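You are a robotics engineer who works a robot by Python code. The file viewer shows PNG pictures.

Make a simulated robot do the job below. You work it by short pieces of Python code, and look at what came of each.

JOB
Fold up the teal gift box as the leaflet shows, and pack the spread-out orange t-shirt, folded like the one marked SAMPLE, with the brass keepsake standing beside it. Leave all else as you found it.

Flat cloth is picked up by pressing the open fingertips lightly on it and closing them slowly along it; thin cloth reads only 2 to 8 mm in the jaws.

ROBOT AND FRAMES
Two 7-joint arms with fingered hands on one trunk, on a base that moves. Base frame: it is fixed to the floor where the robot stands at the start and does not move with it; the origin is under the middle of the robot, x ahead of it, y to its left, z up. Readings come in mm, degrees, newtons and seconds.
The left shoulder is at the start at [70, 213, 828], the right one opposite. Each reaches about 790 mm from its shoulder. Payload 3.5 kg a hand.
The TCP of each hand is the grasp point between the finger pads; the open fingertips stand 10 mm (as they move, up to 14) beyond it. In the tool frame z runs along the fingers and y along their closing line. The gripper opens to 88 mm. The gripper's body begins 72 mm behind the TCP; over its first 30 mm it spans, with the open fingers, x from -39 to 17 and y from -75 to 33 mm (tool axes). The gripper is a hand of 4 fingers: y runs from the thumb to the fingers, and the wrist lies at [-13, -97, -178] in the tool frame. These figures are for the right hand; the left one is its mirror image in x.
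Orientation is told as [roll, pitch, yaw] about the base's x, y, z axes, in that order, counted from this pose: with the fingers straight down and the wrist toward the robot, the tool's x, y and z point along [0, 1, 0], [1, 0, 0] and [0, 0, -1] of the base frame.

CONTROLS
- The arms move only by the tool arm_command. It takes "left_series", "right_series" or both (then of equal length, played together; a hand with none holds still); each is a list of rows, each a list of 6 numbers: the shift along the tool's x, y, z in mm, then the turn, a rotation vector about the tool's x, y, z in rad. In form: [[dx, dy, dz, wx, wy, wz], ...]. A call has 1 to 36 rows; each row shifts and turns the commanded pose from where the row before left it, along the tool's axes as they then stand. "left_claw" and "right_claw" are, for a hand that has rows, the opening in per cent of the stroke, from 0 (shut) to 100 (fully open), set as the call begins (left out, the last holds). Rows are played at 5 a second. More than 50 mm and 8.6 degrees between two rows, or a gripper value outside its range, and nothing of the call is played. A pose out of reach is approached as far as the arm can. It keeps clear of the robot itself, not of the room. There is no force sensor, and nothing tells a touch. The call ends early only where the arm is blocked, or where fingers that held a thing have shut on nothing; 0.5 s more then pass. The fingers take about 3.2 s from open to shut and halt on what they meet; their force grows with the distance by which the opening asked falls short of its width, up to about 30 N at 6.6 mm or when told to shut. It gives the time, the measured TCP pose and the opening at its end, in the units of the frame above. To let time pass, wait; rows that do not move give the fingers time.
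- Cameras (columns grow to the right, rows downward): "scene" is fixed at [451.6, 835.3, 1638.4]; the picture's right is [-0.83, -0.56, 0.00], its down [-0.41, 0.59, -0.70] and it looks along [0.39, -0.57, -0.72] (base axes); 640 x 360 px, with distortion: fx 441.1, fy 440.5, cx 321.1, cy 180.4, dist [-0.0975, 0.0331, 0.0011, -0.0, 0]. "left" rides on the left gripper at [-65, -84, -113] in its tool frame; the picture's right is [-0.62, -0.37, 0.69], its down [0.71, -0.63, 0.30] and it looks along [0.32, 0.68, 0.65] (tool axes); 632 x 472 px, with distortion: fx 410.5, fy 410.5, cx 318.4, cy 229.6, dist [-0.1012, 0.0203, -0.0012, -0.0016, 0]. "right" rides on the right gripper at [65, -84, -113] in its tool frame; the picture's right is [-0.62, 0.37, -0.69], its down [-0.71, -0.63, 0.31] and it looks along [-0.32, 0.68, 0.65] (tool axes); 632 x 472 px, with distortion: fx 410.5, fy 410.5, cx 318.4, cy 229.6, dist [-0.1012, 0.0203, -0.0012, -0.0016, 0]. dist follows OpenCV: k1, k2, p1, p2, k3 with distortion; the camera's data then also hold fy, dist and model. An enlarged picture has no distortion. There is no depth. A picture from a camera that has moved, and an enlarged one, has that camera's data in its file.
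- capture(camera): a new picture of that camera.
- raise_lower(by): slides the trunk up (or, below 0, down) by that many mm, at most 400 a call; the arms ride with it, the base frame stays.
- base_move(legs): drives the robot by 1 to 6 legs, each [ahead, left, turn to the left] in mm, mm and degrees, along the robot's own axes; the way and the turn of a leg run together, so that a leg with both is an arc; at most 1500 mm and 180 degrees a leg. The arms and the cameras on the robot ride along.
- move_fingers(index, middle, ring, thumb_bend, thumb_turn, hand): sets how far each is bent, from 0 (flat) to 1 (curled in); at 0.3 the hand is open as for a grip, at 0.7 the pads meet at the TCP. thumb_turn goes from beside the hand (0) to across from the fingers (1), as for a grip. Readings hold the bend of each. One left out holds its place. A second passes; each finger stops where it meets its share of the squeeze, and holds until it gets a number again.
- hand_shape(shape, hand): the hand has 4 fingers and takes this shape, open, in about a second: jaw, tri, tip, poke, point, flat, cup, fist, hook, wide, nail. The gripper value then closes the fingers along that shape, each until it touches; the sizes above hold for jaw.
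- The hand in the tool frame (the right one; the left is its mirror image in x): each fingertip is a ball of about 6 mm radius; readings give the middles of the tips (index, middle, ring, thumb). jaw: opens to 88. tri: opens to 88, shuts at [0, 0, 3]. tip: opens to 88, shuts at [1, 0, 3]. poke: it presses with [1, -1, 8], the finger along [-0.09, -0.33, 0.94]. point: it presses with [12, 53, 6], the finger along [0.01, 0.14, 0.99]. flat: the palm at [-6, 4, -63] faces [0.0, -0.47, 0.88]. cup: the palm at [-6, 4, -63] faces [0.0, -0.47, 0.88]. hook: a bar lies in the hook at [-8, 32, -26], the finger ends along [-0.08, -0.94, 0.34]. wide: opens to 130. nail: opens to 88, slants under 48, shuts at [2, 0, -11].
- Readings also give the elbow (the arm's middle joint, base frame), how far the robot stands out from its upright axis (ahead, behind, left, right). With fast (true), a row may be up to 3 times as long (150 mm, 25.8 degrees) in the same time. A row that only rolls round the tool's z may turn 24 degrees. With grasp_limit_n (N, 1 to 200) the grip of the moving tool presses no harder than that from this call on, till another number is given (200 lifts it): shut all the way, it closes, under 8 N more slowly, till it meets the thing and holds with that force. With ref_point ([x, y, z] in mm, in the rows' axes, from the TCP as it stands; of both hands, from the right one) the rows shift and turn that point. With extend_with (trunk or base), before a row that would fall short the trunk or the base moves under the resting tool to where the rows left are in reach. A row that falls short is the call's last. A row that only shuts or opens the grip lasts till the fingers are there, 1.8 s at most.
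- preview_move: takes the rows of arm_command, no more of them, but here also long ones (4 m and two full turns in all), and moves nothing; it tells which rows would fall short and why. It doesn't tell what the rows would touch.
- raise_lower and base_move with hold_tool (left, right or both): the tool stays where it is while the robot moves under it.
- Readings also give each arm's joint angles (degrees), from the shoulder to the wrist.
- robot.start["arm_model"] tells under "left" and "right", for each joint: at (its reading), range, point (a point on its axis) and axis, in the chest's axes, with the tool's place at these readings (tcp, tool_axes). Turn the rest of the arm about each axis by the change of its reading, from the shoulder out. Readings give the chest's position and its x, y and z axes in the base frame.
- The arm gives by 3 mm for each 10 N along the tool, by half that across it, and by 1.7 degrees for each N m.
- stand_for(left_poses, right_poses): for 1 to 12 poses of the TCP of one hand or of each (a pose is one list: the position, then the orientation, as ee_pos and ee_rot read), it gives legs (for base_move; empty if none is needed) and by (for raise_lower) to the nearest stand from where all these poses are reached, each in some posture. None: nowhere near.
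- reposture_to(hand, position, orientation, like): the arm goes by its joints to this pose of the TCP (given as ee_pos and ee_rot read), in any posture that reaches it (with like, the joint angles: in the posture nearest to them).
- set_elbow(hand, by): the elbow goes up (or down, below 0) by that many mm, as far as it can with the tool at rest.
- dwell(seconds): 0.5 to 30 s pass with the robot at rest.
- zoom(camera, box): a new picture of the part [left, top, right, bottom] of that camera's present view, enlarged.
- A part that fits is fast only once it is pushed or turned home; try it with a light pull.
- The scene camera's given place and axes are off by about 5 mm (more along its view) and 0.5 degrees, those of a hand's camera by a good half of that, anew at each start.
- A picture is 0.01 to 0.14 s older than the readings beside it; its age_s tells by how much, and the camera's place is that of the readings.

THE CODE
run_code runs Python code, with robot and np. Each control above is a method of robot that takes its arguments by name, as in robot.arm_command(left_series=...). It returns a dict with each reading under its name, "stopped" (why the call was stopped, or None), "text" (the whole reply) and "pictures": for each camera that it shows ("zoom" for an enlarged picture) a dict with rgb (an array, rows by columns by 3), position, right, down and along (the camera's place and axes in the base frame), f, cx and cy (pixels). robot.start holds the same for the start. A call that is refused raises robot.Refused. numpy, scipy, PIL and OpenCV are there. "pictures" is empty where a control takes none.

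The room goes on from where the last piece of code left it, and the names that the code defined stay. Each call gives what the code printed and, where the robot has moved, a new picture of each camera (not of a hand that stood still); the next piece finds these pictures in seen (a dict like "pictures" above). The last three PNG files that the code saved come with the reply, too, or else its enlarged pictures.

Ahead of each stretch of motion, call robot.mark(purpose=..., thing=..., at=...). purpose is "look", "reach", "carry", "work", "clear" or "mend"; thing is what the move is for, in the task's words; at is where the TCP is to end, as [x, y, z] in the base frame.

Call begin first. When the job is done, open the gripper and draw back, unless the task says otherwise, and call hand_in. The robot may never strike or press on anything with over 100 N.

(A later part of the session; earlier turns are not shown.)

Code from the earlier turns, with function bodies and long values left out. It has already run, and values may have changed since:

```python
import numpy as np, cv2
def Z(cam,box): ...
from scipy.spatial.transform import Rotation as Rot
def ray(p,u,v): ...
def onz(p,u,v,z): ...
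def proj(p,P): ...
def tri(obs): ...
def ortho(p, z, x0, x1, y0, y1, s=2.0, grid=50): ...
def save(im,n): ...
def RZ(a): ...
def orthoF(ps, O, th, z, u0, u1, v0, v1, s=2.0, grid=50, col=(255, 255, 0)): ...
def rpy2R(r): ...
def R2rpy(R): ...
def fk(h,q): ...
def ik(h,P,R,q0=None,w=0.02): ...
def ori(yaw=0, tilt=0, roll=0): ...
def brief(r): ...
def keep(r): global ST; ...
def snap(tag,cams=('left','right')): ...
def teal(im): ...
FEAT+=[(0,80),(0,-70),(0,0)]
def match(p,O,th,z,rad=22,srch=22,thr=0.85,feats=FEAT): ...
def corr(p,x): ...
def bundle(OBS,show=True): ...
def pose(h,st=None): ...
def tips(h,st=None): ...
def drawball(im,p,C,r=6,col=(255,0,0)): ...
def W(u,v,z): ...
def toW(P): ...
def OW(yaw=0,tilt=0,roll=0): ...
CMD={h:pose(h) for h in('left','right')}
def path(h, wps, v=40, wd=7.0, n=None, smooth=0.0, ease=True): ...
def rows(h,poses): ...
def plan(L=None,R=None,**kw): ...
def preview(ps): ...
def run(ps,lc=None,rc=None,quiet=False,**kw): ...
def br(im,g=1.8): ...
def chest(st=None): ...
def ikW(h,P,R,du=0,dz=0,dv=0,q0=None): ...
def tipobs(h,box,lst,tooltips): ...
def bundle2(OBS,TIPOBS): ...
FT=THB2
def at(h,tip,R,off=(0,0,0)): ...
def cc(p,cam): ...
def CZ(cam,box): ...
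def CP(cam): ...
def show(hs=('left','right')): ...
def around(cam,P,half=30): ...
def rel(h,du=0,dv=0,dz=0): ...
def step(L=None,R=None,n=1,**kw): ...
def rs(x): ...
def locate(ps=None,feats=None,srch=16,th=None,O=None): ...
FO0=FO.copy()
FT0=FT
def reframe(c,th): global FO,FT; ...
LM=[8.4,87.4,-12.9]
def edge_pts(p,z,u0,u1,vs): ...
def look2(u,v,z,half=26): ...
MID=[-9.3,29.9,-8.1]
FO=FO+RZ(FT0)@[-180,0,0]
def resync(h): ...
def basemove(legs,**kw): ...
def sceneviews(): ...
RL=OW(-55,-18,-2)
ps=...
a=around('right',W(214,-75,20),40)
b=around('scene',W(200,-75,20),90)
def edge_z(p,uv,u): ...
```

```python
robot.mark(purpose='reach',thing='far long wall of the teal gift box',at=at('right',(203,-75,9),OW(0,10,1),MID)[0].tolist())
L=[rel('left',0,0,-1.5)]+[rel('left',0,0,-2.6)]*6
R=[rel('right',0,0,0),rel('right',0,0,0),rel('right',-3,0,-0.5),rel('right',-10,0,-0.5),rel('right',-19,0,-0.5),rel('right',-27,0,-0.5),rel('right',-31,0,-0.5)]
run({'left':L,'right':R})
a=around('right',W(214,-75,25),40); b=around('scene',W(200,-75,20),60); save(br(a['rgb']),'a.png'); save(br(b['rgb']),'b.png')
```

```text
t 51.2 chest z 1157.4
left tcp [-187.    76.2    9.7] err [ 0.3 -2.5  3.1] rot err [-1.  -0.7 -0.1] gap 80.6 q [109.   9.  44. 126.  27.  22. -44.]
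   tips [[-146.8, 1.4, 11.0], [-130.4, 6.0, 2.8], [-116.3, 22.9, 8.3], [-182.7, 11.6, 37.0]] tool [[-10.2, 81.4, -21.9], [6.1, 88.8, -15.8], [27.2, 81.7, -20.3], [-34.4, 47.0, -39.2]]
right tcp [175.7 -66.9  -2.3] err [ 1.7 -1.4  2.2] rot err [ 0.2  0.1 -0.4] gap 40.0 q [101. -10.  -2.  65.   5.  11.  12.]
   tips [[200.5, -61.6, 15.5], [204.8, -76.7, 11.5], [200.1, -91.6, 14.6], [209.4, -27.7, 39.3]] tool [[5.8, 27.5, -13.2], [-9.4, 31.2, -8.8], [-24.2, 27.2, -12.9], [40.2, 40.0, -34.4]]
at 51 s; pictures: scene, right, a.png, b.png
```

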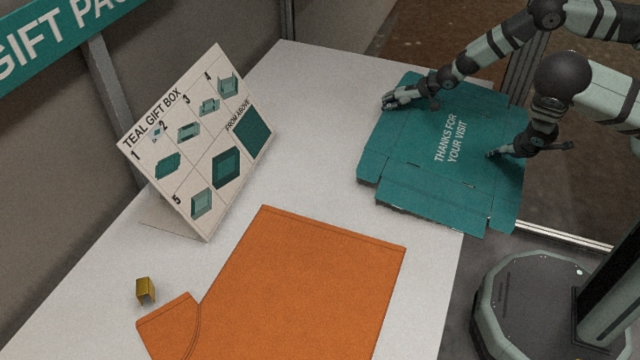

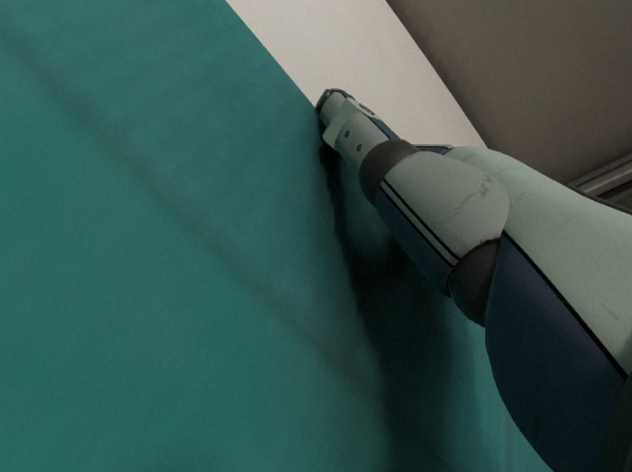

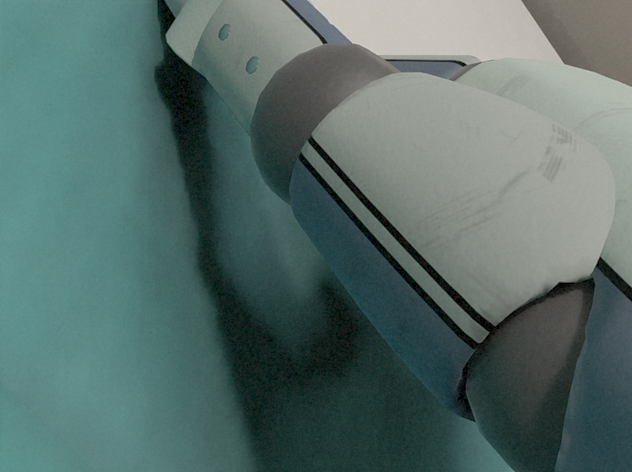

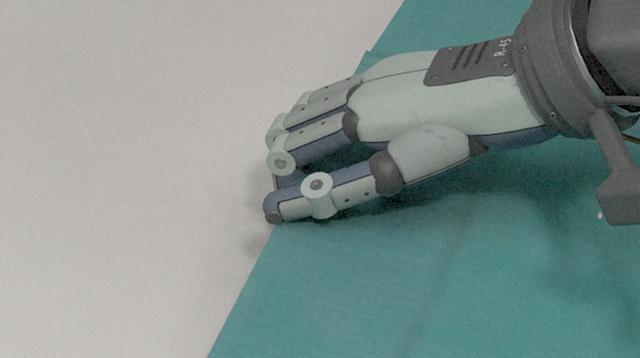

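```python
robot.mark(purpose='reach',thing='floor of the teal gift box, to hold it down',at=W(5,80,-8).tolist())
RL=OW(-68,-10,0)
ps=plan(L=[rel('left',0,0,8),rel('left',15,0,35),at('left',(2,85,32),RL)],v=[6,20,35],smooth=0.5)
run(ps)
keep(robot.hand_shape(shape='fist',hand='left'))
ps=plan(L=[at('left',(2,85,5),RL),at('left',(2,85,-8),RL)],v=[14,5])
run(ps); show(['right'])
a=around('right',W(214,-75,25),60); b=around('scene',W(100,0,20),130); save(br(a['rgb']),'a.png'); save(br(b['rgb']),'b.png')
```

```text
t 53.9 chest z 1158.7
left tcp [ 2.  84.5 30.7] err [-0.  -0.5 -1.3] rot err [0.4 0.2 0.1] gap 80.6 q [107.  10.  40.  86.  16. -14. -74.]
   tips [[24.1, 2.8, 37.6], [44.0, 3.8, 30.2], [58.8, 16.9, 35.9], [-9.9, 22.2, 60.8]] tool [[-10.2, 81.4, -21.9], [8.6, 89.2, -15.8], [27.2, 81.7, -20.3], [-34.4, 47.0, -39.2]]
t 56.6 chest z 1158.7
left tcp [ 2.  85.1 -4.5] err [-0.   0.1  3.5] rot err [-0.4  0.2 -0.1] gap 80.6 q [102.   9.  38.  82.  14. -13. -76.]
   tips [[-0.9, 79.7, 44.8], [9.6, 86.1, 43.9], [22.6, 91.9, 48.6], [-6.8, 61.6, 11.9]] tool [[-5.0, -4.4, -49.2], [7.2, -6.2, -48.1], [21.4, -7.6, -52.7], [-17.0, 15.5, -19.2]]
right tcp [173.5 -66.   -5.7] err [-0.5 -0.5 -1.2] rot err [ 0.1  0.4 -0.3] gap 40.0 q [100. -10.  -2.  65.   5.  10.  12.]
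   tips [[198.9, -60.0, 12.4], [202.7, -75.8, 8.0], [196.2, -90.4, 10.4], [206.9, -25.6, 35.9]] tool [[6.5, 28.0, -13.5], [-9.4, 31.2, -8.8], [-24.0, 25.3, -12.5], [41.4, 39.5, -34.7]]
at 57 s; pictures: scene, right, left, a.png, b.png
```

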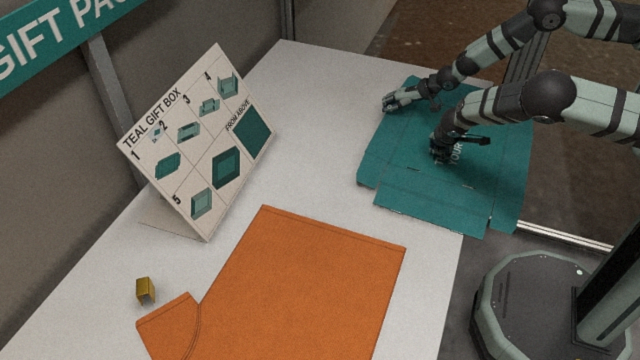

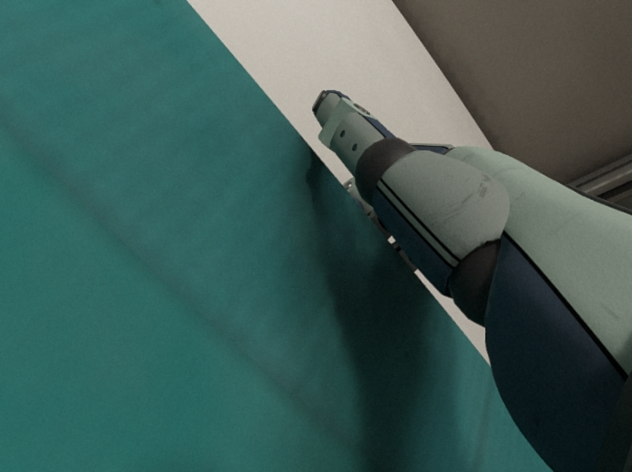

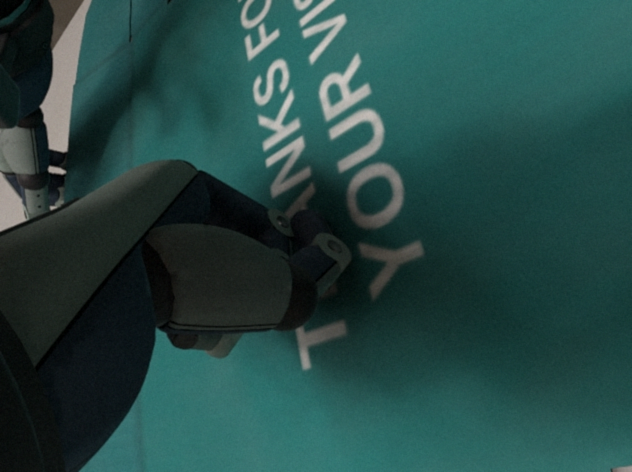

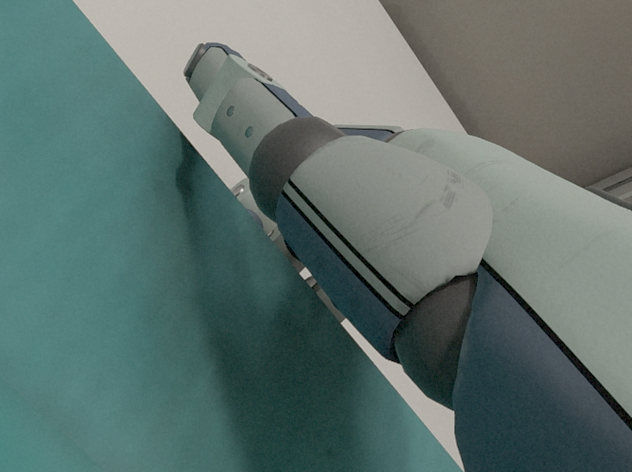

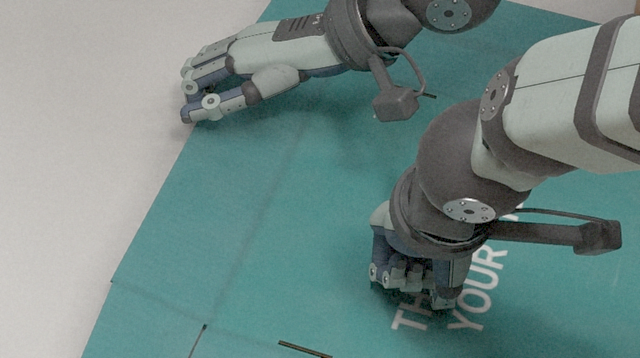

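```python
BASEF=[f for f in FEAT if f[0]<145]
ps_=sceneviews(); c,th=locate(ps_,feats=[f for f in BASEF if f[0]>-145 and not(f[0]>140)]); reframe(c,th)
print('blank in table frame',((FO-FO0)@RZ(FT0)).round(1),np.degrees(FT-FT0).round(2))
A_=139.8; HW=72.6; EH=160.0; EC=163.5; OWH=72.5; RG=7.5; IW=70.0; HZ=1.5
def rot_about(P,p0,ax,deg): return Rot.from_rotvec(np.array(ax,float)*np.radians(deg)).apply(np.array(P,float)-p0)+p0
def boxmodel(S,z=3.0):
    # S: far,near (walls); fl,fr,nl,nr (ears); L,R = (outer,ridge,inner)
    M={'base':np.array([[A_,EC,z],[A_,-EC,z],[-A_,-EC,z],[-A_,EC,z]])}
    for nm,su in(('far',1),('near',-1)):
        f=lambda P: rot_about(P,np.array([su*A_,0,HZ]),[0,-su,0],S.get(nm,0))
        M[nm]=f([[su*A_,EH,z],[su*(A_+HW),EH,z],[su*(A_+HW),-EH,z],[su*A_,-EH,z]])
        for e,sv in(('l',1),('r',-1)):
            E=[[su*u,sv*v,z] for u,v in[(143,EH),(143,265),(147,268.8),(194.5,268.8),(204.5,244),(210.5,EH)]]
            M[nm[0]+e]=f(rot_about(E,np.array([0,sv*EH,HZ]),[sv,0,0],S.get(nm[0]+e,0)))
    for nm,sv in(('L',1),('R',-1)):
        a=S.get(nm,(0,0,0)); v1=EC+OWH; v2=v1+RG; v3=v2+IW
        g=lambda P,v,d: rot_about(P,np.array([0,sv*v,HZ]),[sv,0,0],d)
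        M[nm+'o']=g([[141,sv*EC,z],[141,sv*v1,z],[-141,sv*v1,z],[-141,sv*EC,z]],EC,a[0])
        I=[[137.5,v2],[134.3,v3],[92,v3],[90,v3+3.5],[60,v3+3.5],[58,v3],[-58,v3],[-60,v3+3.5],[-90,v3+3.5],[-92,v3],[-134.3,v3],[-137.5,v2]]
        M[nm+'i']=g(g(g([[u,sv*v,z] for u,v in I],v2,a[2]),v1,a[1]),EC,a[0])
    return M
def overlay(p,S,g=1.5,z=3.0):
    im=br(p['rgb'],g).copy()
    for k,P in boxmodel(S,z).items():
        Q=np.vstack([np.linspace(P[i],P[(i+1)%len(P)],12) for i in range(len(P))])
        uv=proj(p,[W(*q) for q in Q]); ok=(abs(uv)<3000).all(1)
        for i in range(len(uv)-1):
            if ok[i] and ok[i+1]: cv2.line(im,tuple((uv[i]*8).astype(int).tolist()),tuple((uv[i+1]*8).astype(int).tolist()),(255,255,0),1,cv2.LINE_AA,3)
    return im
def fitang(p,S,key,panel,idx,uv,sub=None,lo=-20,hi=200,z=3.0):
    best=[]
    for a in np.arange(lo,hi,0.5):
        T=dict(S)
        if sub is None: T[key]=a
        else: t=list(T.get(key,(0,0,0))); t[sub]=a; T[key]=tuple(t)
        best.append((np.linalg.norm(proj(p,W(*boxmodel(T,z)[panel][idx]))[0]-uv),a))
    return min(best)
S={'far':14}
b=CZ('scene',[335,60,545,240]); save(overlay(b,S),'a.png')
b=CZ('scene',[345,130,445,200]); save(overlay(b,S),'b.png')
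```

```text
n 7 shift (-15.2-0.2j) turn -2.11 res 1.45
blank in table frame [-200.1    3.7    0. ] -3.05
at 57 s; pictures: a.png, b.png
```

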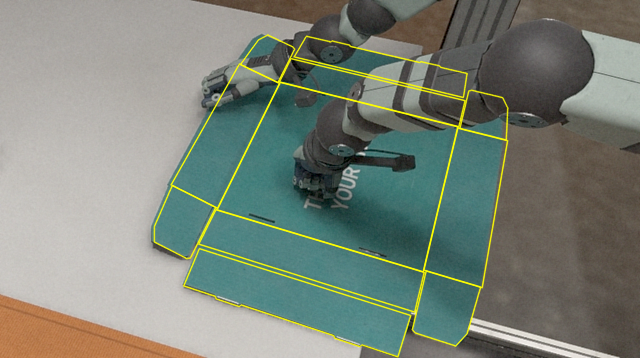

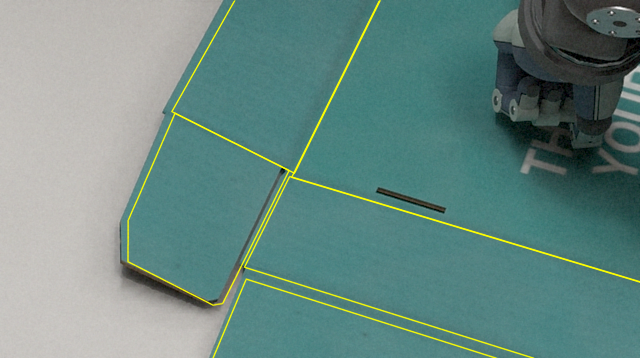

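```python
ps_=sceneviews(); c,th=locate(ps_,feats=[f for f in FEAT if f[0]<140],srch=14); reframe(c,th)
print('blank in table frame',((FO-FO0)@RZ(FT0)).round(1),np.degrees(FT-FT0).round(2))
save(orthoF(ps_,FO[:2],FT,FO[2]+3,-260,260,-400,420,1.6),'a.png'); show()
b=CZ('scene',[345,130,445,200]); save(overlay(b,S),'b.png')
b=CP('right'); save(overlay(b,S),'c.png')
```

```text
n 11 shift (-0.4+0.1j) turn -0.16 res 1.73
blank in table frame [-200.5    3.8    0. ] -3.21
left tcp [14.2 85.9 -4.5] err [-0.   0.1  3.5] rot err [-0.4  0.1 -0.1] gap 80.6 q [102.   9.  38.  82.  14. -13. -76.]
   tips [[11.5, 80.3, 44.8], [21.8, 87.1, 43.9], [34.5, 93.5, 48.6], [6.4, 62.0, 11.9]] tool [[-5.0, -4.4, -49.2], [7.2, -6.2, -48.1], [21.4, -7.6, -52.7], [-17.0, 15.5, -19.2]]
right tcp [191.5 -58.3  -5.7] err [-0.4 -0.5 -1.2] rot err [ 0.1  0.4 -0.3] gap 40.0 q [100. -10.  -2.  65.   5.  10.  12.]
   tips [[216.7, -51.3, 12.4], [221.2, -67.0, 8.0], [215.2, -81.9, 10.4], [223.3, -16.6, 35.9]] tool [[6.5, 28.0, -13.5], [-9.4, 31.2, -8.8], [-24.0, 25.3, -12.5], [41.4, 39.5, -34.7]]
at 57 s; pictures: a.png, b.png, c.png
```

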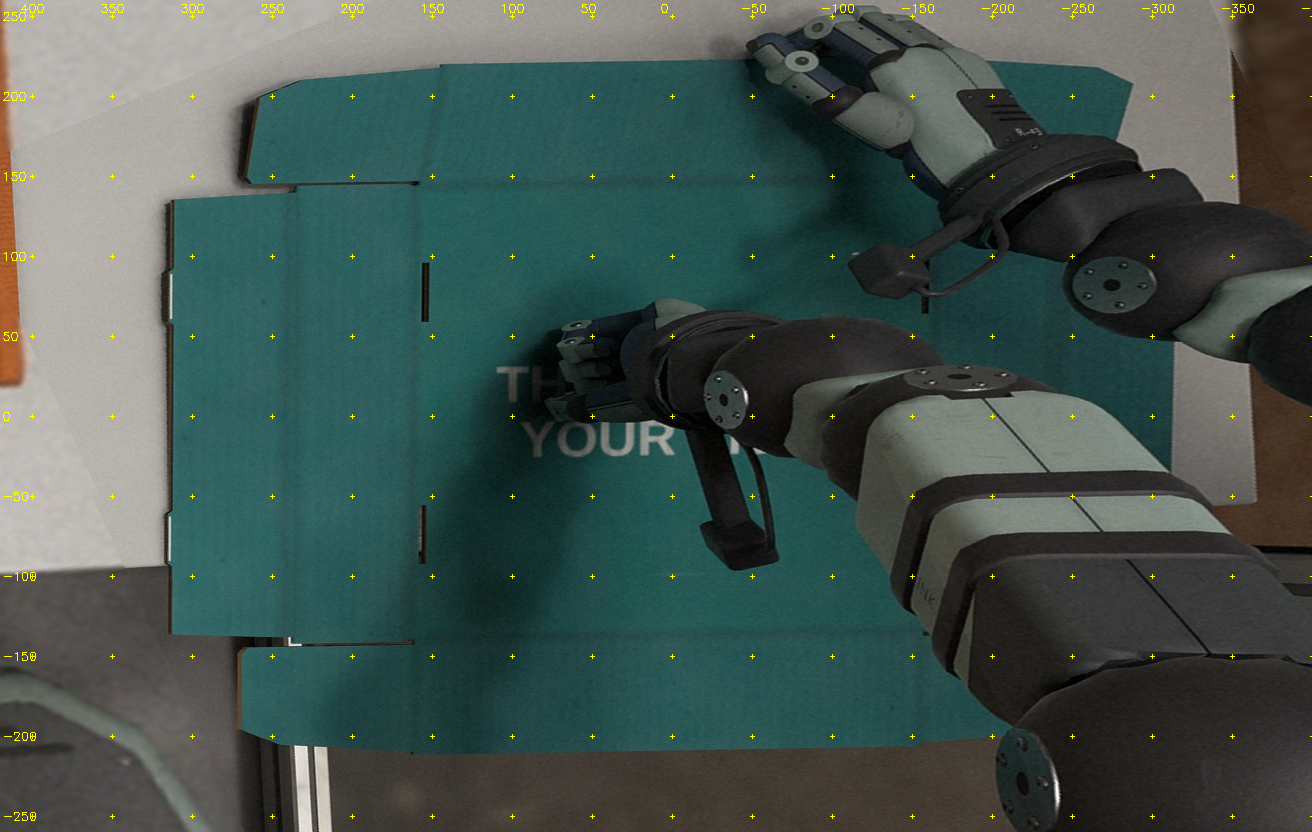

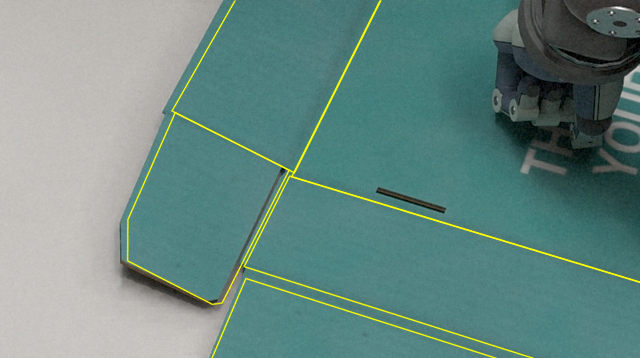

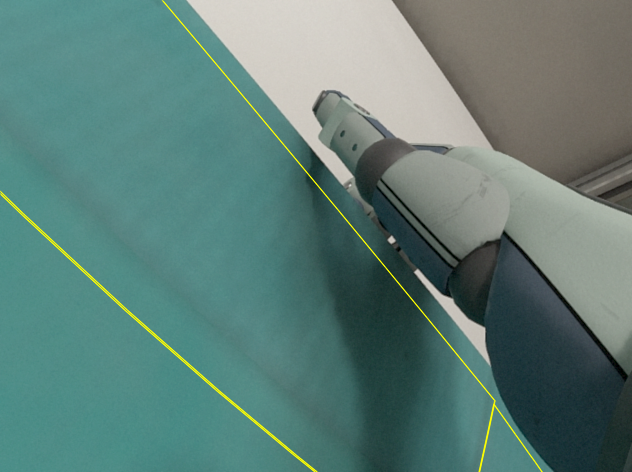

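```python
robot.mark(purpose='work',thing='far long wall of the teal gift box, folded up',at=W(120,-60,50).tolist())
IDX=[6.5,28.2,-13.8]
RR=CMD['right'][1]
def farpt(phi,rho,uh=148,zh=0.5,v=-52):
    a=np.radians(phi); return (uh+rho*np.cos(a)+7*np.sin(a),v,zh+rho*np.sin(a)-7*np.cos(a))
R=[at('right',farpt(p,r),RR,IDX) for p,r in[(17,68.5),(20,66),(25,63.5),(32,61.5),(41,60.5),(52,60),(64,60),(76,60),(87,60),(96,60),(102,60)]]
R=[CMD['right']]+R
L=[rel('left',0,0,-2)]+[rel('left',0,0,-3)]*(len(R)-1)
run({'left':L,'right':R})
S={'far':100}
b=CZ('scene',[335,60,545,240]); save(overlay(b,S),'a.png')
b=CZ('scene',[345,120,445,190]); save(overlay(b,S),'b.png')
```

```text
t 59.5 chest z 1158.5
left tcp [13.7 83.4 -5.1] err [-0.5 -2.3  5.9] rot err [-0.9  0.1 -0.2] gap 80.6 q [101.   9.  38.  82.  13. -13. -76.]
   tips [[11.1, 77.8, 42.8], [21.3, 85.1, 43.3], [34.0, 91.5, 48.0], [6.5, 60.6, 9.6]] tool [[-5.1, -3.6, -47.9], [7.2, -6.2, -48.1], [21.4, -7.6, -52.7], [-16.0, 15.4, -17.2]]
right tcp [119.7 -59.9  44.1] err [ 2.5 -0.7  2. ] rot err [ 0.3 -0.1 -0.3] gap 39.7 q [117. -10.   5.  94.   9.  23.  13.]
   tips [[144.2, -52.7, 63.2], [149.2, -68.6, 58.0], [143.3, -83.5, 60.3], [151.1, -18.3, 86.1]] tool [[6.8, 27.7, -14.3], [-9.4, 31.2, -8.8], [-24.0, 25.3, -12.5], [41.4, 39.5, -34.7]]
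at 60 s; pictures: scene, right, a.png, b.png
```

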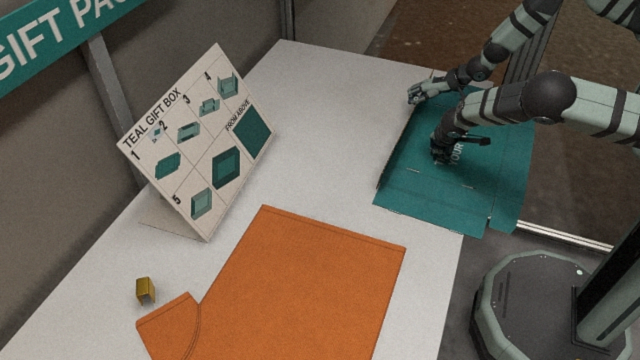

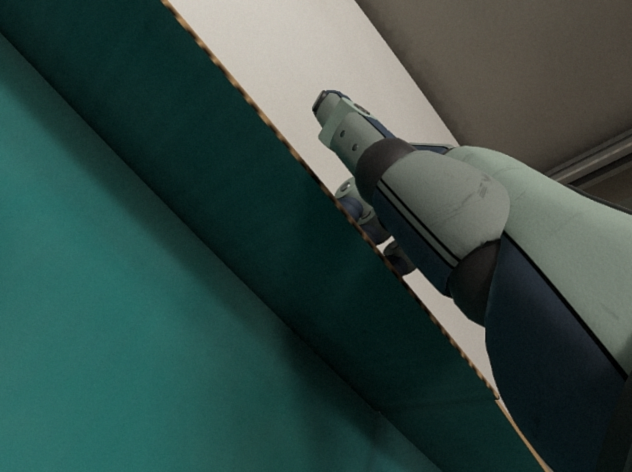

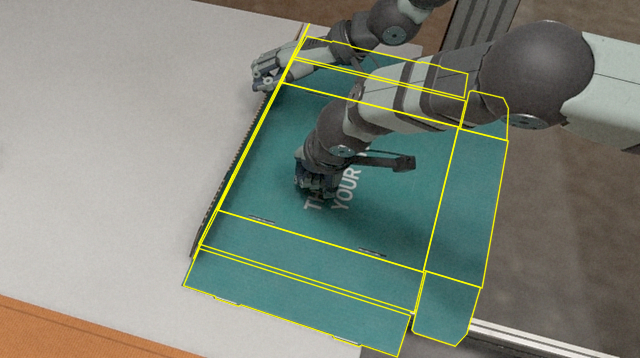

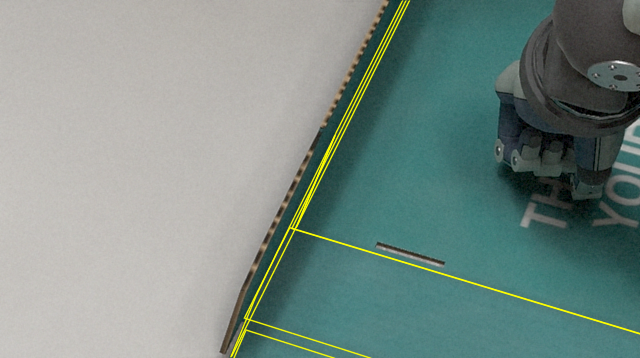

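```python
print(fitang(b,S,'far','far',1,np.array([325,128])))
ps_=sceneviews(); c,th=locate(ps_,feats=[f for f in FEAT if f[0]<140],srch=10); reframe(c,th)
print(fitang(b,S,'far','far',1,np.array([325,128])))
pr=CP('right'); print(fitang(pr,S,'far','far',2,np.array([496,398])))
a=around('right',W(140,-55,70),35); b2=around('scene',W(140,-55,70),60); save(br(a['rgb']),'a.png'); save(br(b2['rgb']),'b.png')
save(overlay(CP('left'),{'far':92}),'c.png'); show()
```

```text
(np.float64(0.320685651515242), np.float64(95.5))
n 9 shift (1.4+0.4j) turn 0.19 res 0.48
(np.float64(1.6058646372557337), np.float64(96.0))
(np.float64(4.8804766317348784), np.float64(93.0))
left tcp [12.6 83.  -5.1] err [-0.5 -2.3  5.9] rot err [-0.9  0.1 -0.2] gap 80.6 q [101.   9.  38.  82.  13. -13. -76.]
   tips [[10.0, 77.3, 42.8], [20.2, 84.6, 43.3], [33.0, 91.0, 48.0], [5.4, 60.1, 9.6]] tool [[-5.1, -3.6, -47.9], [7.2, -6.2, -48.1], [21.4, -7.6, -52.7], [-16.0, 15.4, -17.2]]
right tcp [118.2 -60.7  44.1] err [ 2.5 -0.7  2. ] rot err [ 0.3 -0.1 -0.3] gap 39.7 q [117. -10.   5.  94.   9.  23.  13.]
   tips [[142.7, -53.5, 63.2], [147.6, -69.5, 58.0], [141.6, -84.3, 60.3], [149.7, -19.2, 86.1]] tool [[6.8, 27.7, -14.3], [-9.4, 31.2, -8.8], [-24.0, 25.3, -12.5], [41.4, 39.5, -34.7]]
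at 60 s; pictures: a.png, b.png, c.png
```

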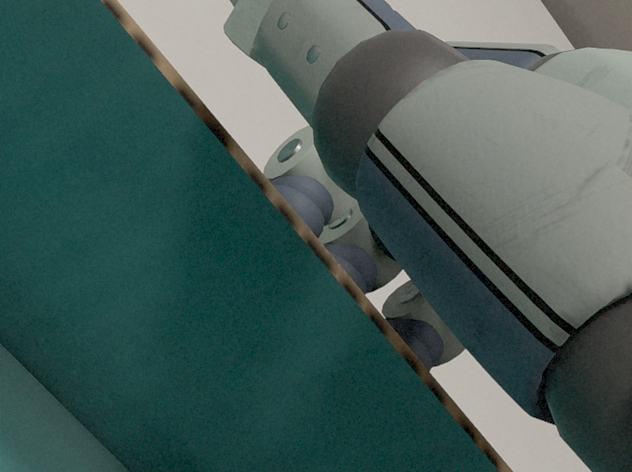

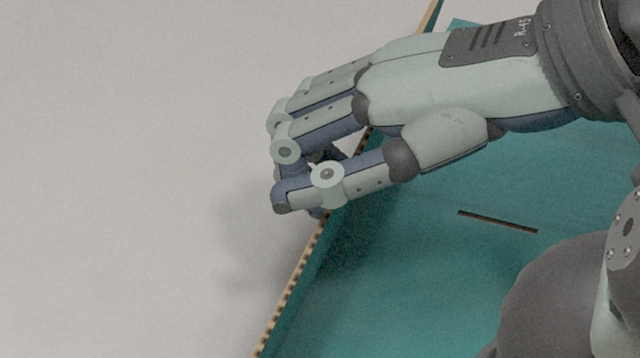

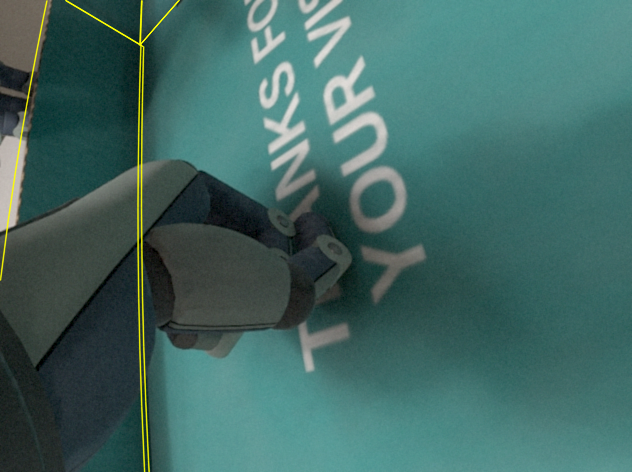

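```python
R=[at('right',farpt(p,r,uh=147),RR,IDX) for p,r in[(96,60),(84,60),(72,60),(62,60),(58,60)]]
run({'right':R})
b=CZ('scene',[345,120,445,190]); save(overlay(b,{'far':75}),'b.png')
a=CP('right'); save(overlay(a,{'far':75}),'a.png')
```

```text
t 61.8 chest z 1158.5
right tcp [159.3 -59.8  29. ] err [-0.3 -0.7 -0.1] rot err [ 0.1  0.1 -0.3] gap 40.0 q [110.  -9.   3.  80.   8.  16.  10.]
   tips [[184.1, -52.4, 47.4], [188.8, -68.5, 42.8], [182.8, -83.4, 45.2], [191.0, -18.2, 70.7]] tool [[7.0, 27.8, -13.7], [-9.4, 31.2, -8.8], [-24.0, 25.3, -12.5], [41.4, 39.5, -34.7]]
at 62 s; pictures: scene, right, b.png, a.png
```

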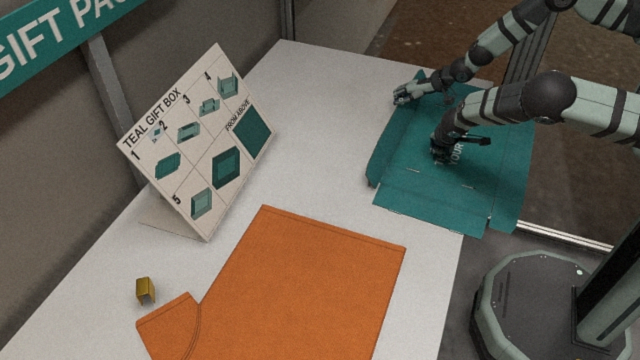

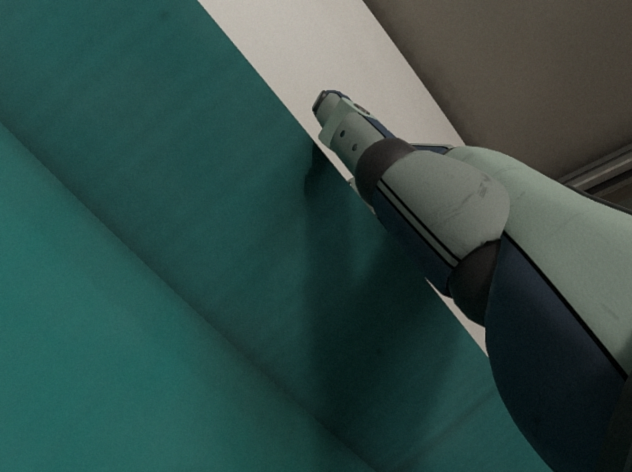

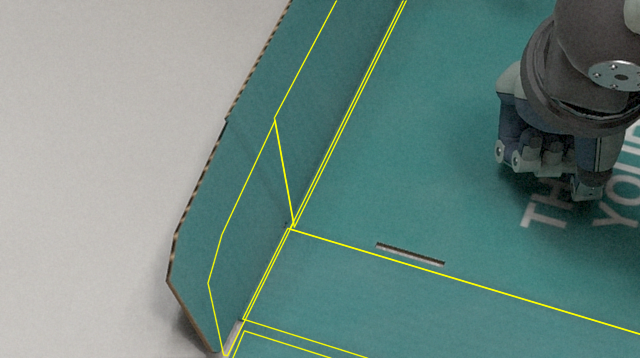

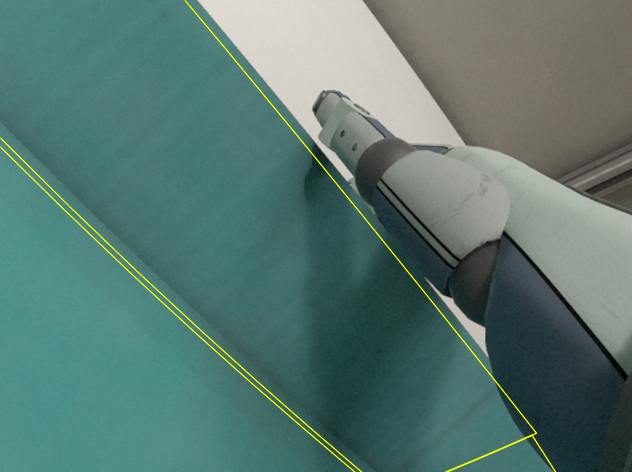

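```python
print(fitang(b,S,'far','far',1,np.array([228,120])))
b2=around('scene',W(185,-55,50),40); save(br(b2['rgb']),'b.png')
a=around('left',W(185,-55,50),45); save(br(a['rgb']),'a.png')
```

```text
(np.float64(0.47699691956820445), np.float64(54.5))
at 62 s; pictures: b.png, a.png
```

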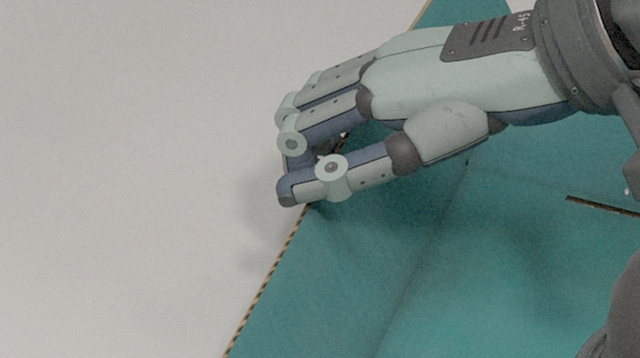

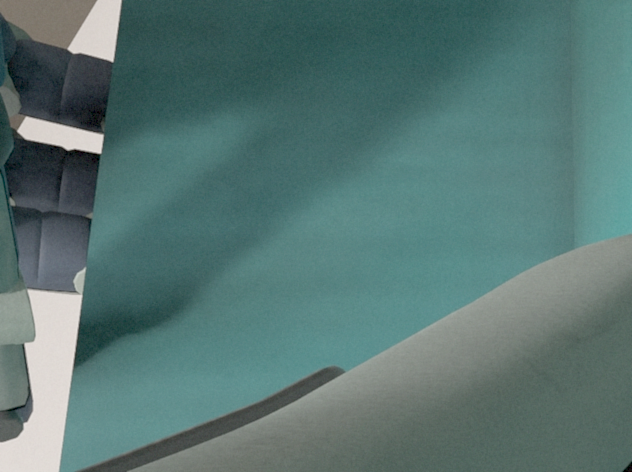

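```python
def farpt(phi,rho,uh=140.5,zh=0.5,v=-53,d=7.8):
    a=np.radians(phi); return (uh+rho*np.cos(a)+d*np.sin(a),v,zh+rho*np.sin(a)-d*np.cos(a))
R=[at('right',farpt(p,r),RR,IDX) for p,r in[(60,62),(74,61),(90,60),(105,60),(118,60),(128,60),(133,60),(133,60)]]
run({'right':R})
b=CZ('scene',[345,120,445,190]); save(overlay(b,{'far':132}),'a.png')
R=[at('right',farpt(p,r),RR,IDX) for p,r in[(126,60),(112,60),(96,60),(80,61),(68,62),(62,62)]]
run({'right':R})
b2=CZ('scene',[345,120,445,190]); save(overlay(b2,{'far':88}),'b.png')
```

```text
t 63.9 chest z 1158.5
right tcp [ 81.2 -60.3  32.8] err [ 1.1 -0.2  1.7] rot err [ 0.1 -0.3 -0.1] gap 39.4 q [118. -10.   7. 102.  12.  30.  15.]
   tips [[105.4, -53.7, 51.5], [110.6, -69.0, 46.8], [105.0, -84.7, 50.9], [112.5, -18.6, 74.8]] tool [[6.1, 27.3, -13.9], [-9.4, 31.2, -8.8], [-24.8, 25.9, -14.2], [41.4, 39.5, -34.7]]
t 65.5 chest z 1158.4
right tcp [150.6 -61.   33.2] err [-0.8 -0.9  0.2] rot err [-0.  -0.1 -0.2] gap 39.7 q [112.  -9.   4.  83.   8.  18.  10.]
   tips [[176.2, -53.9, 52.1], [180.0, -69.7, 47.2], [174.1, -83.5, 49.7], [182.0, -19.3, 75.0]] tool [[6.6, 28.7, -14.0], [-9.4, 31.2, -8.8], [-22.9, 25.4, -12.7], [41.4, 39.5, -34.7]]
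at 66 s; pictures: scene, right, a.png, b.png
```

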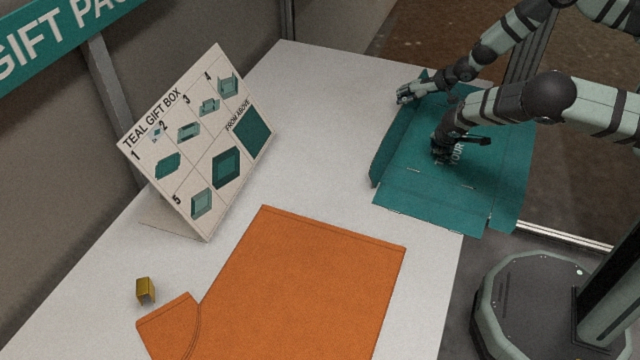

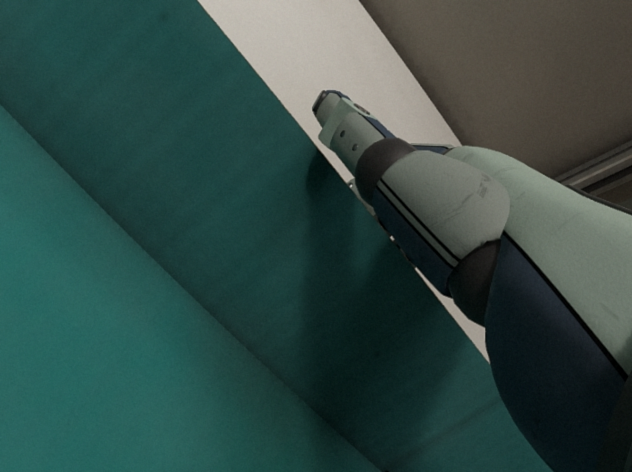

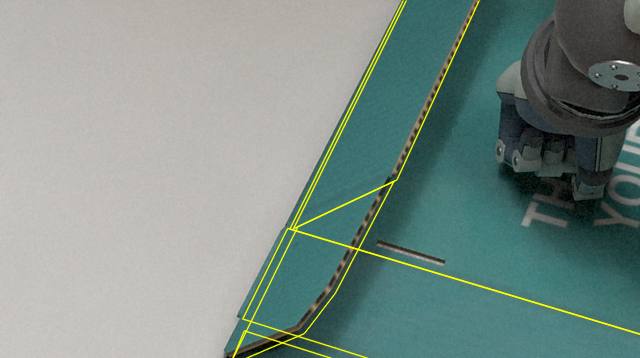

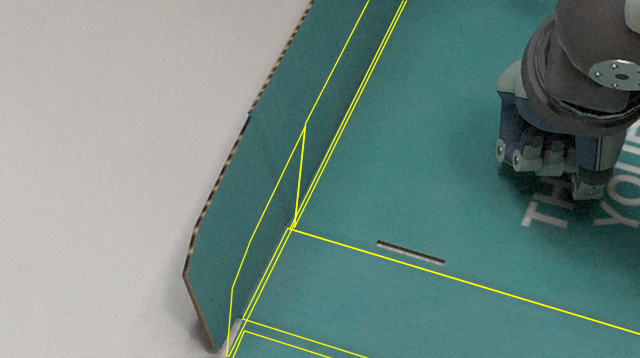

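```python
print(fitang(b2,S,'far','far',1,np.array([250,115])))
R=[at('right',farpt(p,r),RR,IDX) for p,r in[(55,62),(45,62),(36,62),(30,62)]]
run({'right':R})
b2=CZ('scene',[345,120,445,190]); save(overlay(b2,{'far':45}),'b.png')
```

```text
(np.float64(2.106017337620805), np.float64(64.5))
t 66.7 chest z 1158.5
right tcp [175.2 -59.6  11.3] err [2.3 0.5 5.1] rot err [ 0.5 -0.5 -0.3] gap 39.7 q [105.  -8.   3.  73.   7.  15.  10.]
   tips [[200.7, -52.7, 30.4], [204.6, -68.5, 25.4], [199.1, -81.5, 29.0], [209.6, -19.8, 56.3]] tool [[6.6, 28.7, -14.0], [-9.4, 31.2, -8.8], [-22.1, 26.1, -13.8], [39.9, 43.0, -36.8]]
at 67 s; pictures: scene, right, b.png
```

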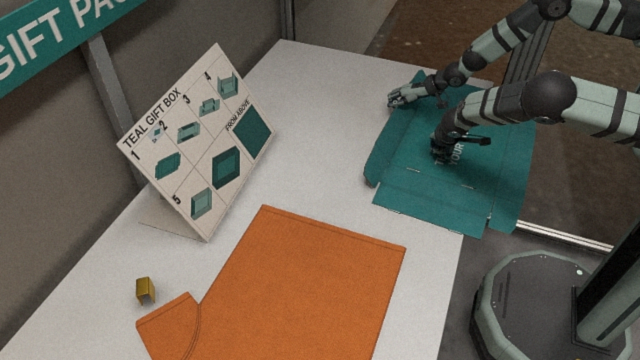

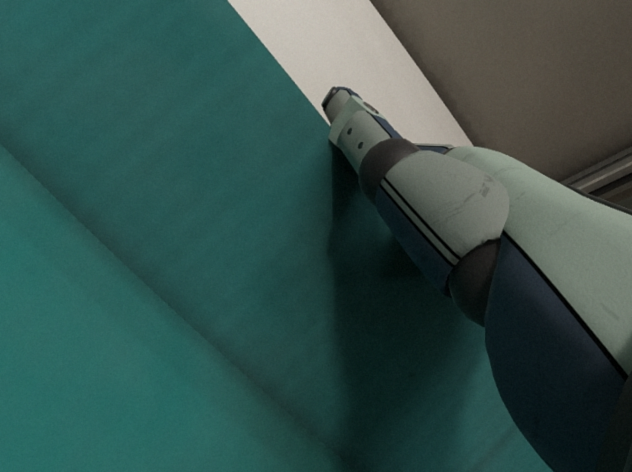

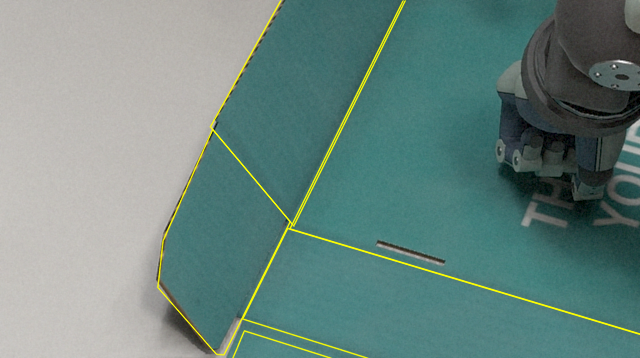

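```python
robot.mark(purpose='clear',thing='far long wall of the teal gift box',at=rel('right',14,0,46)[0].tolist())
run({'right':[rel('right',4,0,8),rel('right',10,0,20),rel('right',13,0,35),rel('right',14,0,46)]})
b2=CZ('scene',[345,120,445,190]); save(overlay(b2,{'far':70}),'b.png')
```

```text
t 67.9 chest z 1158.4
right tcp [185.8 -60.5  53. ] err [-1.1 -0.4  0.8] rot err [ 0.1 -0.2 -0.1] gap 39.7 q [111.  -8.   3.  74.   7.  10.   9.]
   tips [[211.4, -53.4, 72.0], [215.3, -69.2, 67.0], [209.8, -82.2, 70.8], [217.6, -17.4, 94.5]] tool [[6.6, 28.7, -14.0], [-9.4, 31.2, -8.8], [-22.1, 26.1, -13.8], [42.8, 39.9, -34.2]]
at 68 s; pictures: scene, right, b.png
```

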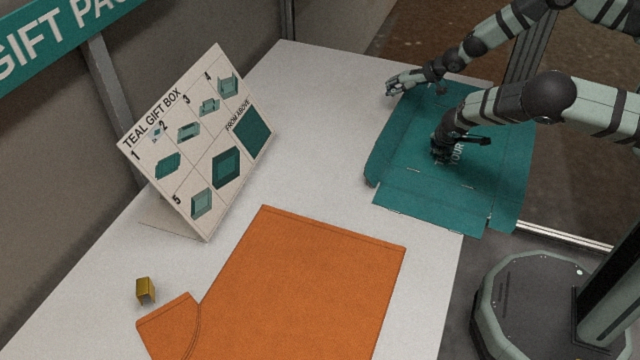

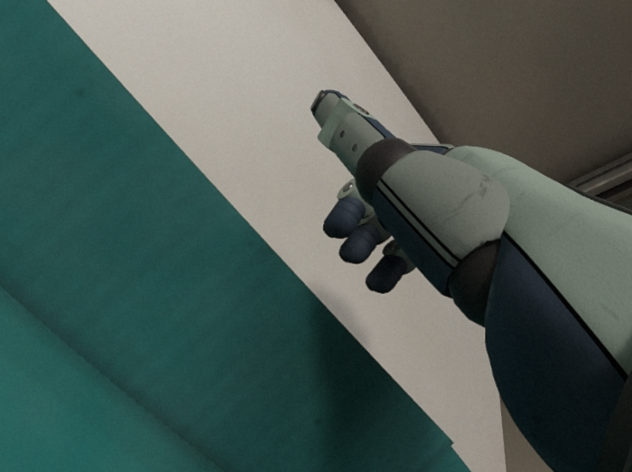

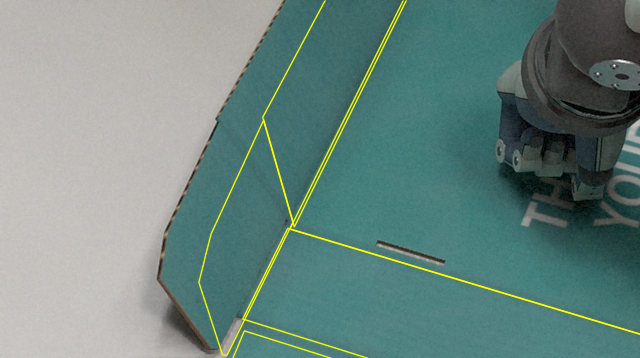

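```python
print(fitang(b2,S,'far','far',1,np.array([217,121])))
robot.mark(purpose='work',thing='far long wall of the teal gift box, creased over',at=W(65,-60,5).tolist())
HT=np.array([[6.6,28.5,-14.0],[-9.4,31.2,-8.8],[-23.5,26.0,-13.2]])
def hookpose(phi,rho,R,uh=140.5,zh=0.5,v=-68,d=7.8):
    a=np.radians(phi); n=np.array([np.sin(a),0,-np.cos(a)]); e=np.array([np.cos(a),0,np.sin(a)])
    T=HT@R.T@RZ(FT); c=T.mean(0); off=((T-c)@n).min()
    C=np.array([uh,v,zh])+rho*e+(d-off)*n
    return at('right',C,R,HT.mean(0))
R=[rel('right',-3,0,-10),hookpose(52,70,RR),hookpose(62,64,RR)]+[hookpose(p,r,RR) for p,r in[(78,61),(98,60),(118,59),(136,58),(151,58),(162,58),(168,58),(168,58)]]
run({'right':R})
b=CZ('scene',[345,120,445,190]); save(overlay(b,{'far':168}),'a.png')
keep(robot.dwell(seconds=5)); show()
R=[hookpose(p,r,RR) for p,r in[(163,58),(150,58),(132,59),(112,60),(94,61),(78,64),(66,70),(58,80)]]
run({'right':R})
b2=CZ('scene',[345,120,445,190]); save(overlay(b2,{'far':90}),'b.png')
```

```text
(np.float64(2.5223359989180016), np.float64(49.0))
t 70.6 chest z 1158.9
right tcp [ 68.3 -60.5  20.6] err [ 8.8 -0.7 15.1] rot err [-0.1 -2.6 -0.1] gap 40.0 q [116.  -8.  10. 104.  16.  37.  15.]
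   tips [[93.1, -52.8, 40.5], [98.3, -69.0, 36.8], [94.6, -83.9, 39.2], [98.2, -17.2, 63.2]] tool [[7.1, 28.8, -13.9], [-9.3, 32.5, -9.5], [-24.0, 29.0, -12.9], [42.8, 39.9, -34.2]]
left tcp [11.7 83.3 -5.9] err [-1.5 -2.   5.1] rot err [-0.7  0.1 -0.2] gap 80.6 q [101.   9.  38.  82.  13. -13. -76.]
   tips [[8.0, 78.9, 43.5], [19.3, 84.8, 42.5], [32.0, 91.1, 47.2], [3.5, 61.3, 9.6]] tool [[-5.5, -5.5, -49.1], [7.2, -6.2, -48.1], [21.4, -7.6, -52.7], [-16.5, 14.1, -17.9]]
right tcp [ 69.1 -61.   21.1] err [ 9.7 -1.1 15.6] rot err [-0.5 -2.6  0. ] gap 39.7 q [116.  -9.  10. 104.  16.  37.  15.]
   tips [[93.5, -53.6, 40.5], [98.0, -67.4, 36.4], [92.3, -84.4, 38.9], [99.0, -17.3, 63.5]] tool [[6.6, 28.3, -13.5], [-7.4, 31.3, -8.7], [-24.1, 25.7, -12.7], [42.8, 39.9, -34.2]]
t 77.7 chest z 1158.6
right tcp [164.  -60.2  47.2] err [-0.9 -0.3  0.7] rot err [ 0.1 -0.1 -0.1] gap 39.7 q [112.  -6.   7.  80.   9.  15.   7.]
   tips [[189.3, -53.0, 65.6], [193.5, -66.8, 61.1], [188.2, -82.8, 65.1], [195.8, -17.0, 88.7]] tool [[6.6, 28.3, -13.5], [-7.4, 31.3, -8.7], [-23.1, 26.3, -14.0], [42.8, 39.9, -34.2]]
at 78 s; pictures: scene, right, a.png, b.png
```

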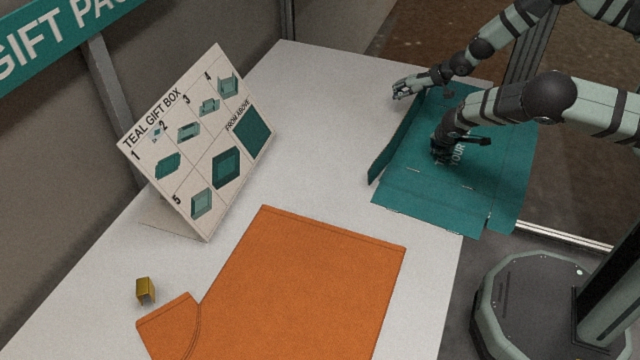

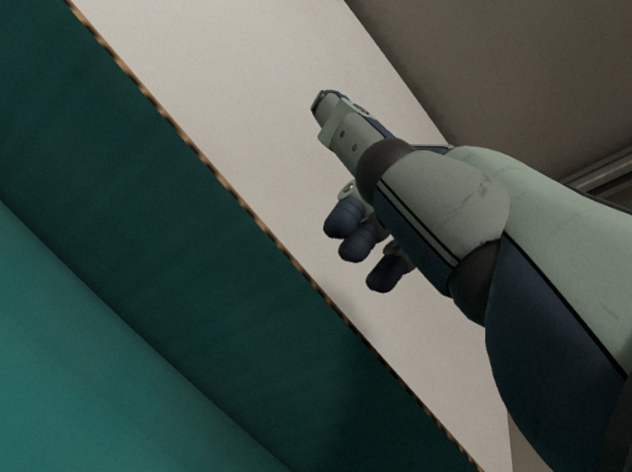

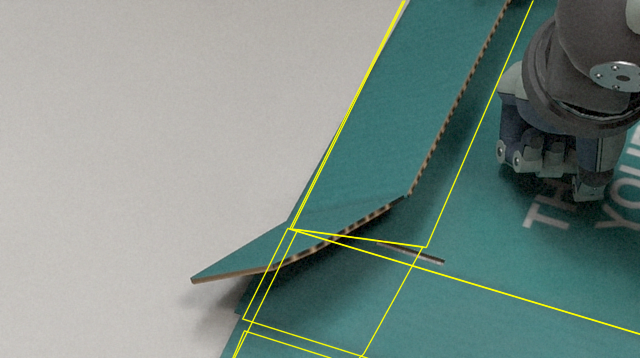

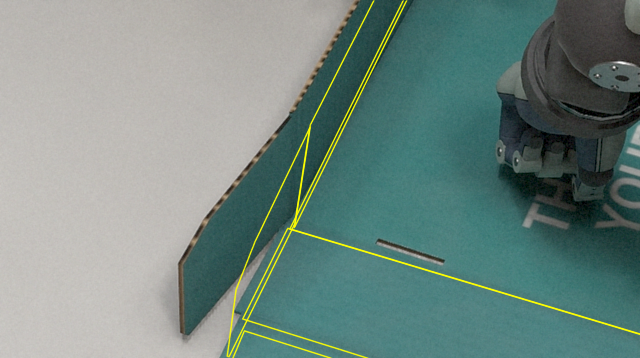

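```python
print('pressed',fitang(b,S,'far','far',1,np.array([409,194])))
ps_=sceneviews(); c,th=locate(ps_,feats=[f for f in FEAT if f[0]<140],srch=10); reframe(c,th)
print('blank in table frame',((FO-FO0)@RZ(FT0)).round(1),np.degrees(FT-FT0).round(2))
e,af=fitang(b2,S,'far','far',1,np.array([292,115])); print(e,af)
S={'far':af}; e,ae=fitang(b2,S,'fl','fl',3,np.array([182,262]),lo=-90); print(e,ae); S['fl']=ae
save(overlay(CZ('scene',[335,60,545,240]),S),'a.png')
save(overlay(CZ('scene',[400,55,480,110]),S),'b.png')
save(br(CZ('scene',[360,155,410,195])['rgb']),'c.png')
```

```text
pressed (np.float64(1.3616193810199813), np.float64(140.5))
n 10 shift (-4.1+1.2j) turn -1.73 res 0.71
blank in table frame [-203.2    5.5    0. ] -4.75
0.543844498617692 82.0
6.480207867937797 -10.0
at 78 s; pictures: a.png, b.png, c.png
```

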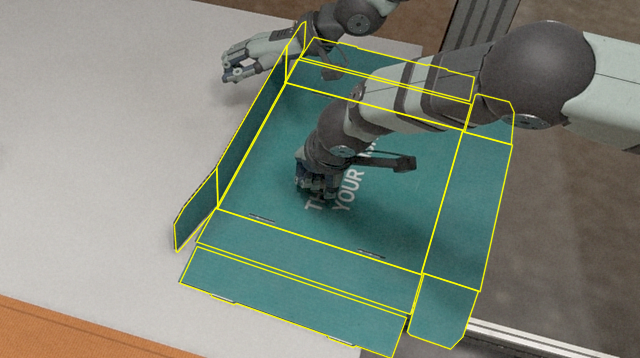

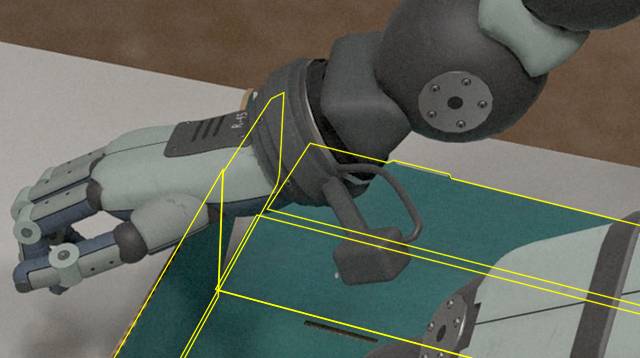

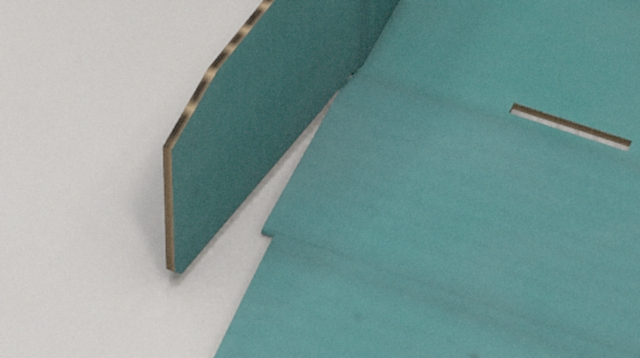

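```python
for idx in (1,2,3,4): print(idx,fitang(b,{'far':140.5},'fl','fl',idx,np.array([192,280]),lo=-120))
save(overlay(b,{'far':140.5,'fl':-45}),'a.png')
save(br(CZ('right',[380,300,560,472])['rgb']),'b.png')
save(br(CZ('left',[0,0,200,150])['rgb']),'c.png')
```

```text
1 (np.float64(4.314016577530814), np.float64(-23.5))
2 (np.float64(2.703287901698597), np.float64(-24.0))
3 (np.float64(75.7304132488345), np.float64(-25.5))
4 (np.float64(123.00881329397993), np.float64(-25.0))
at 78 s; pictures: a.png, b.png, c.png
```

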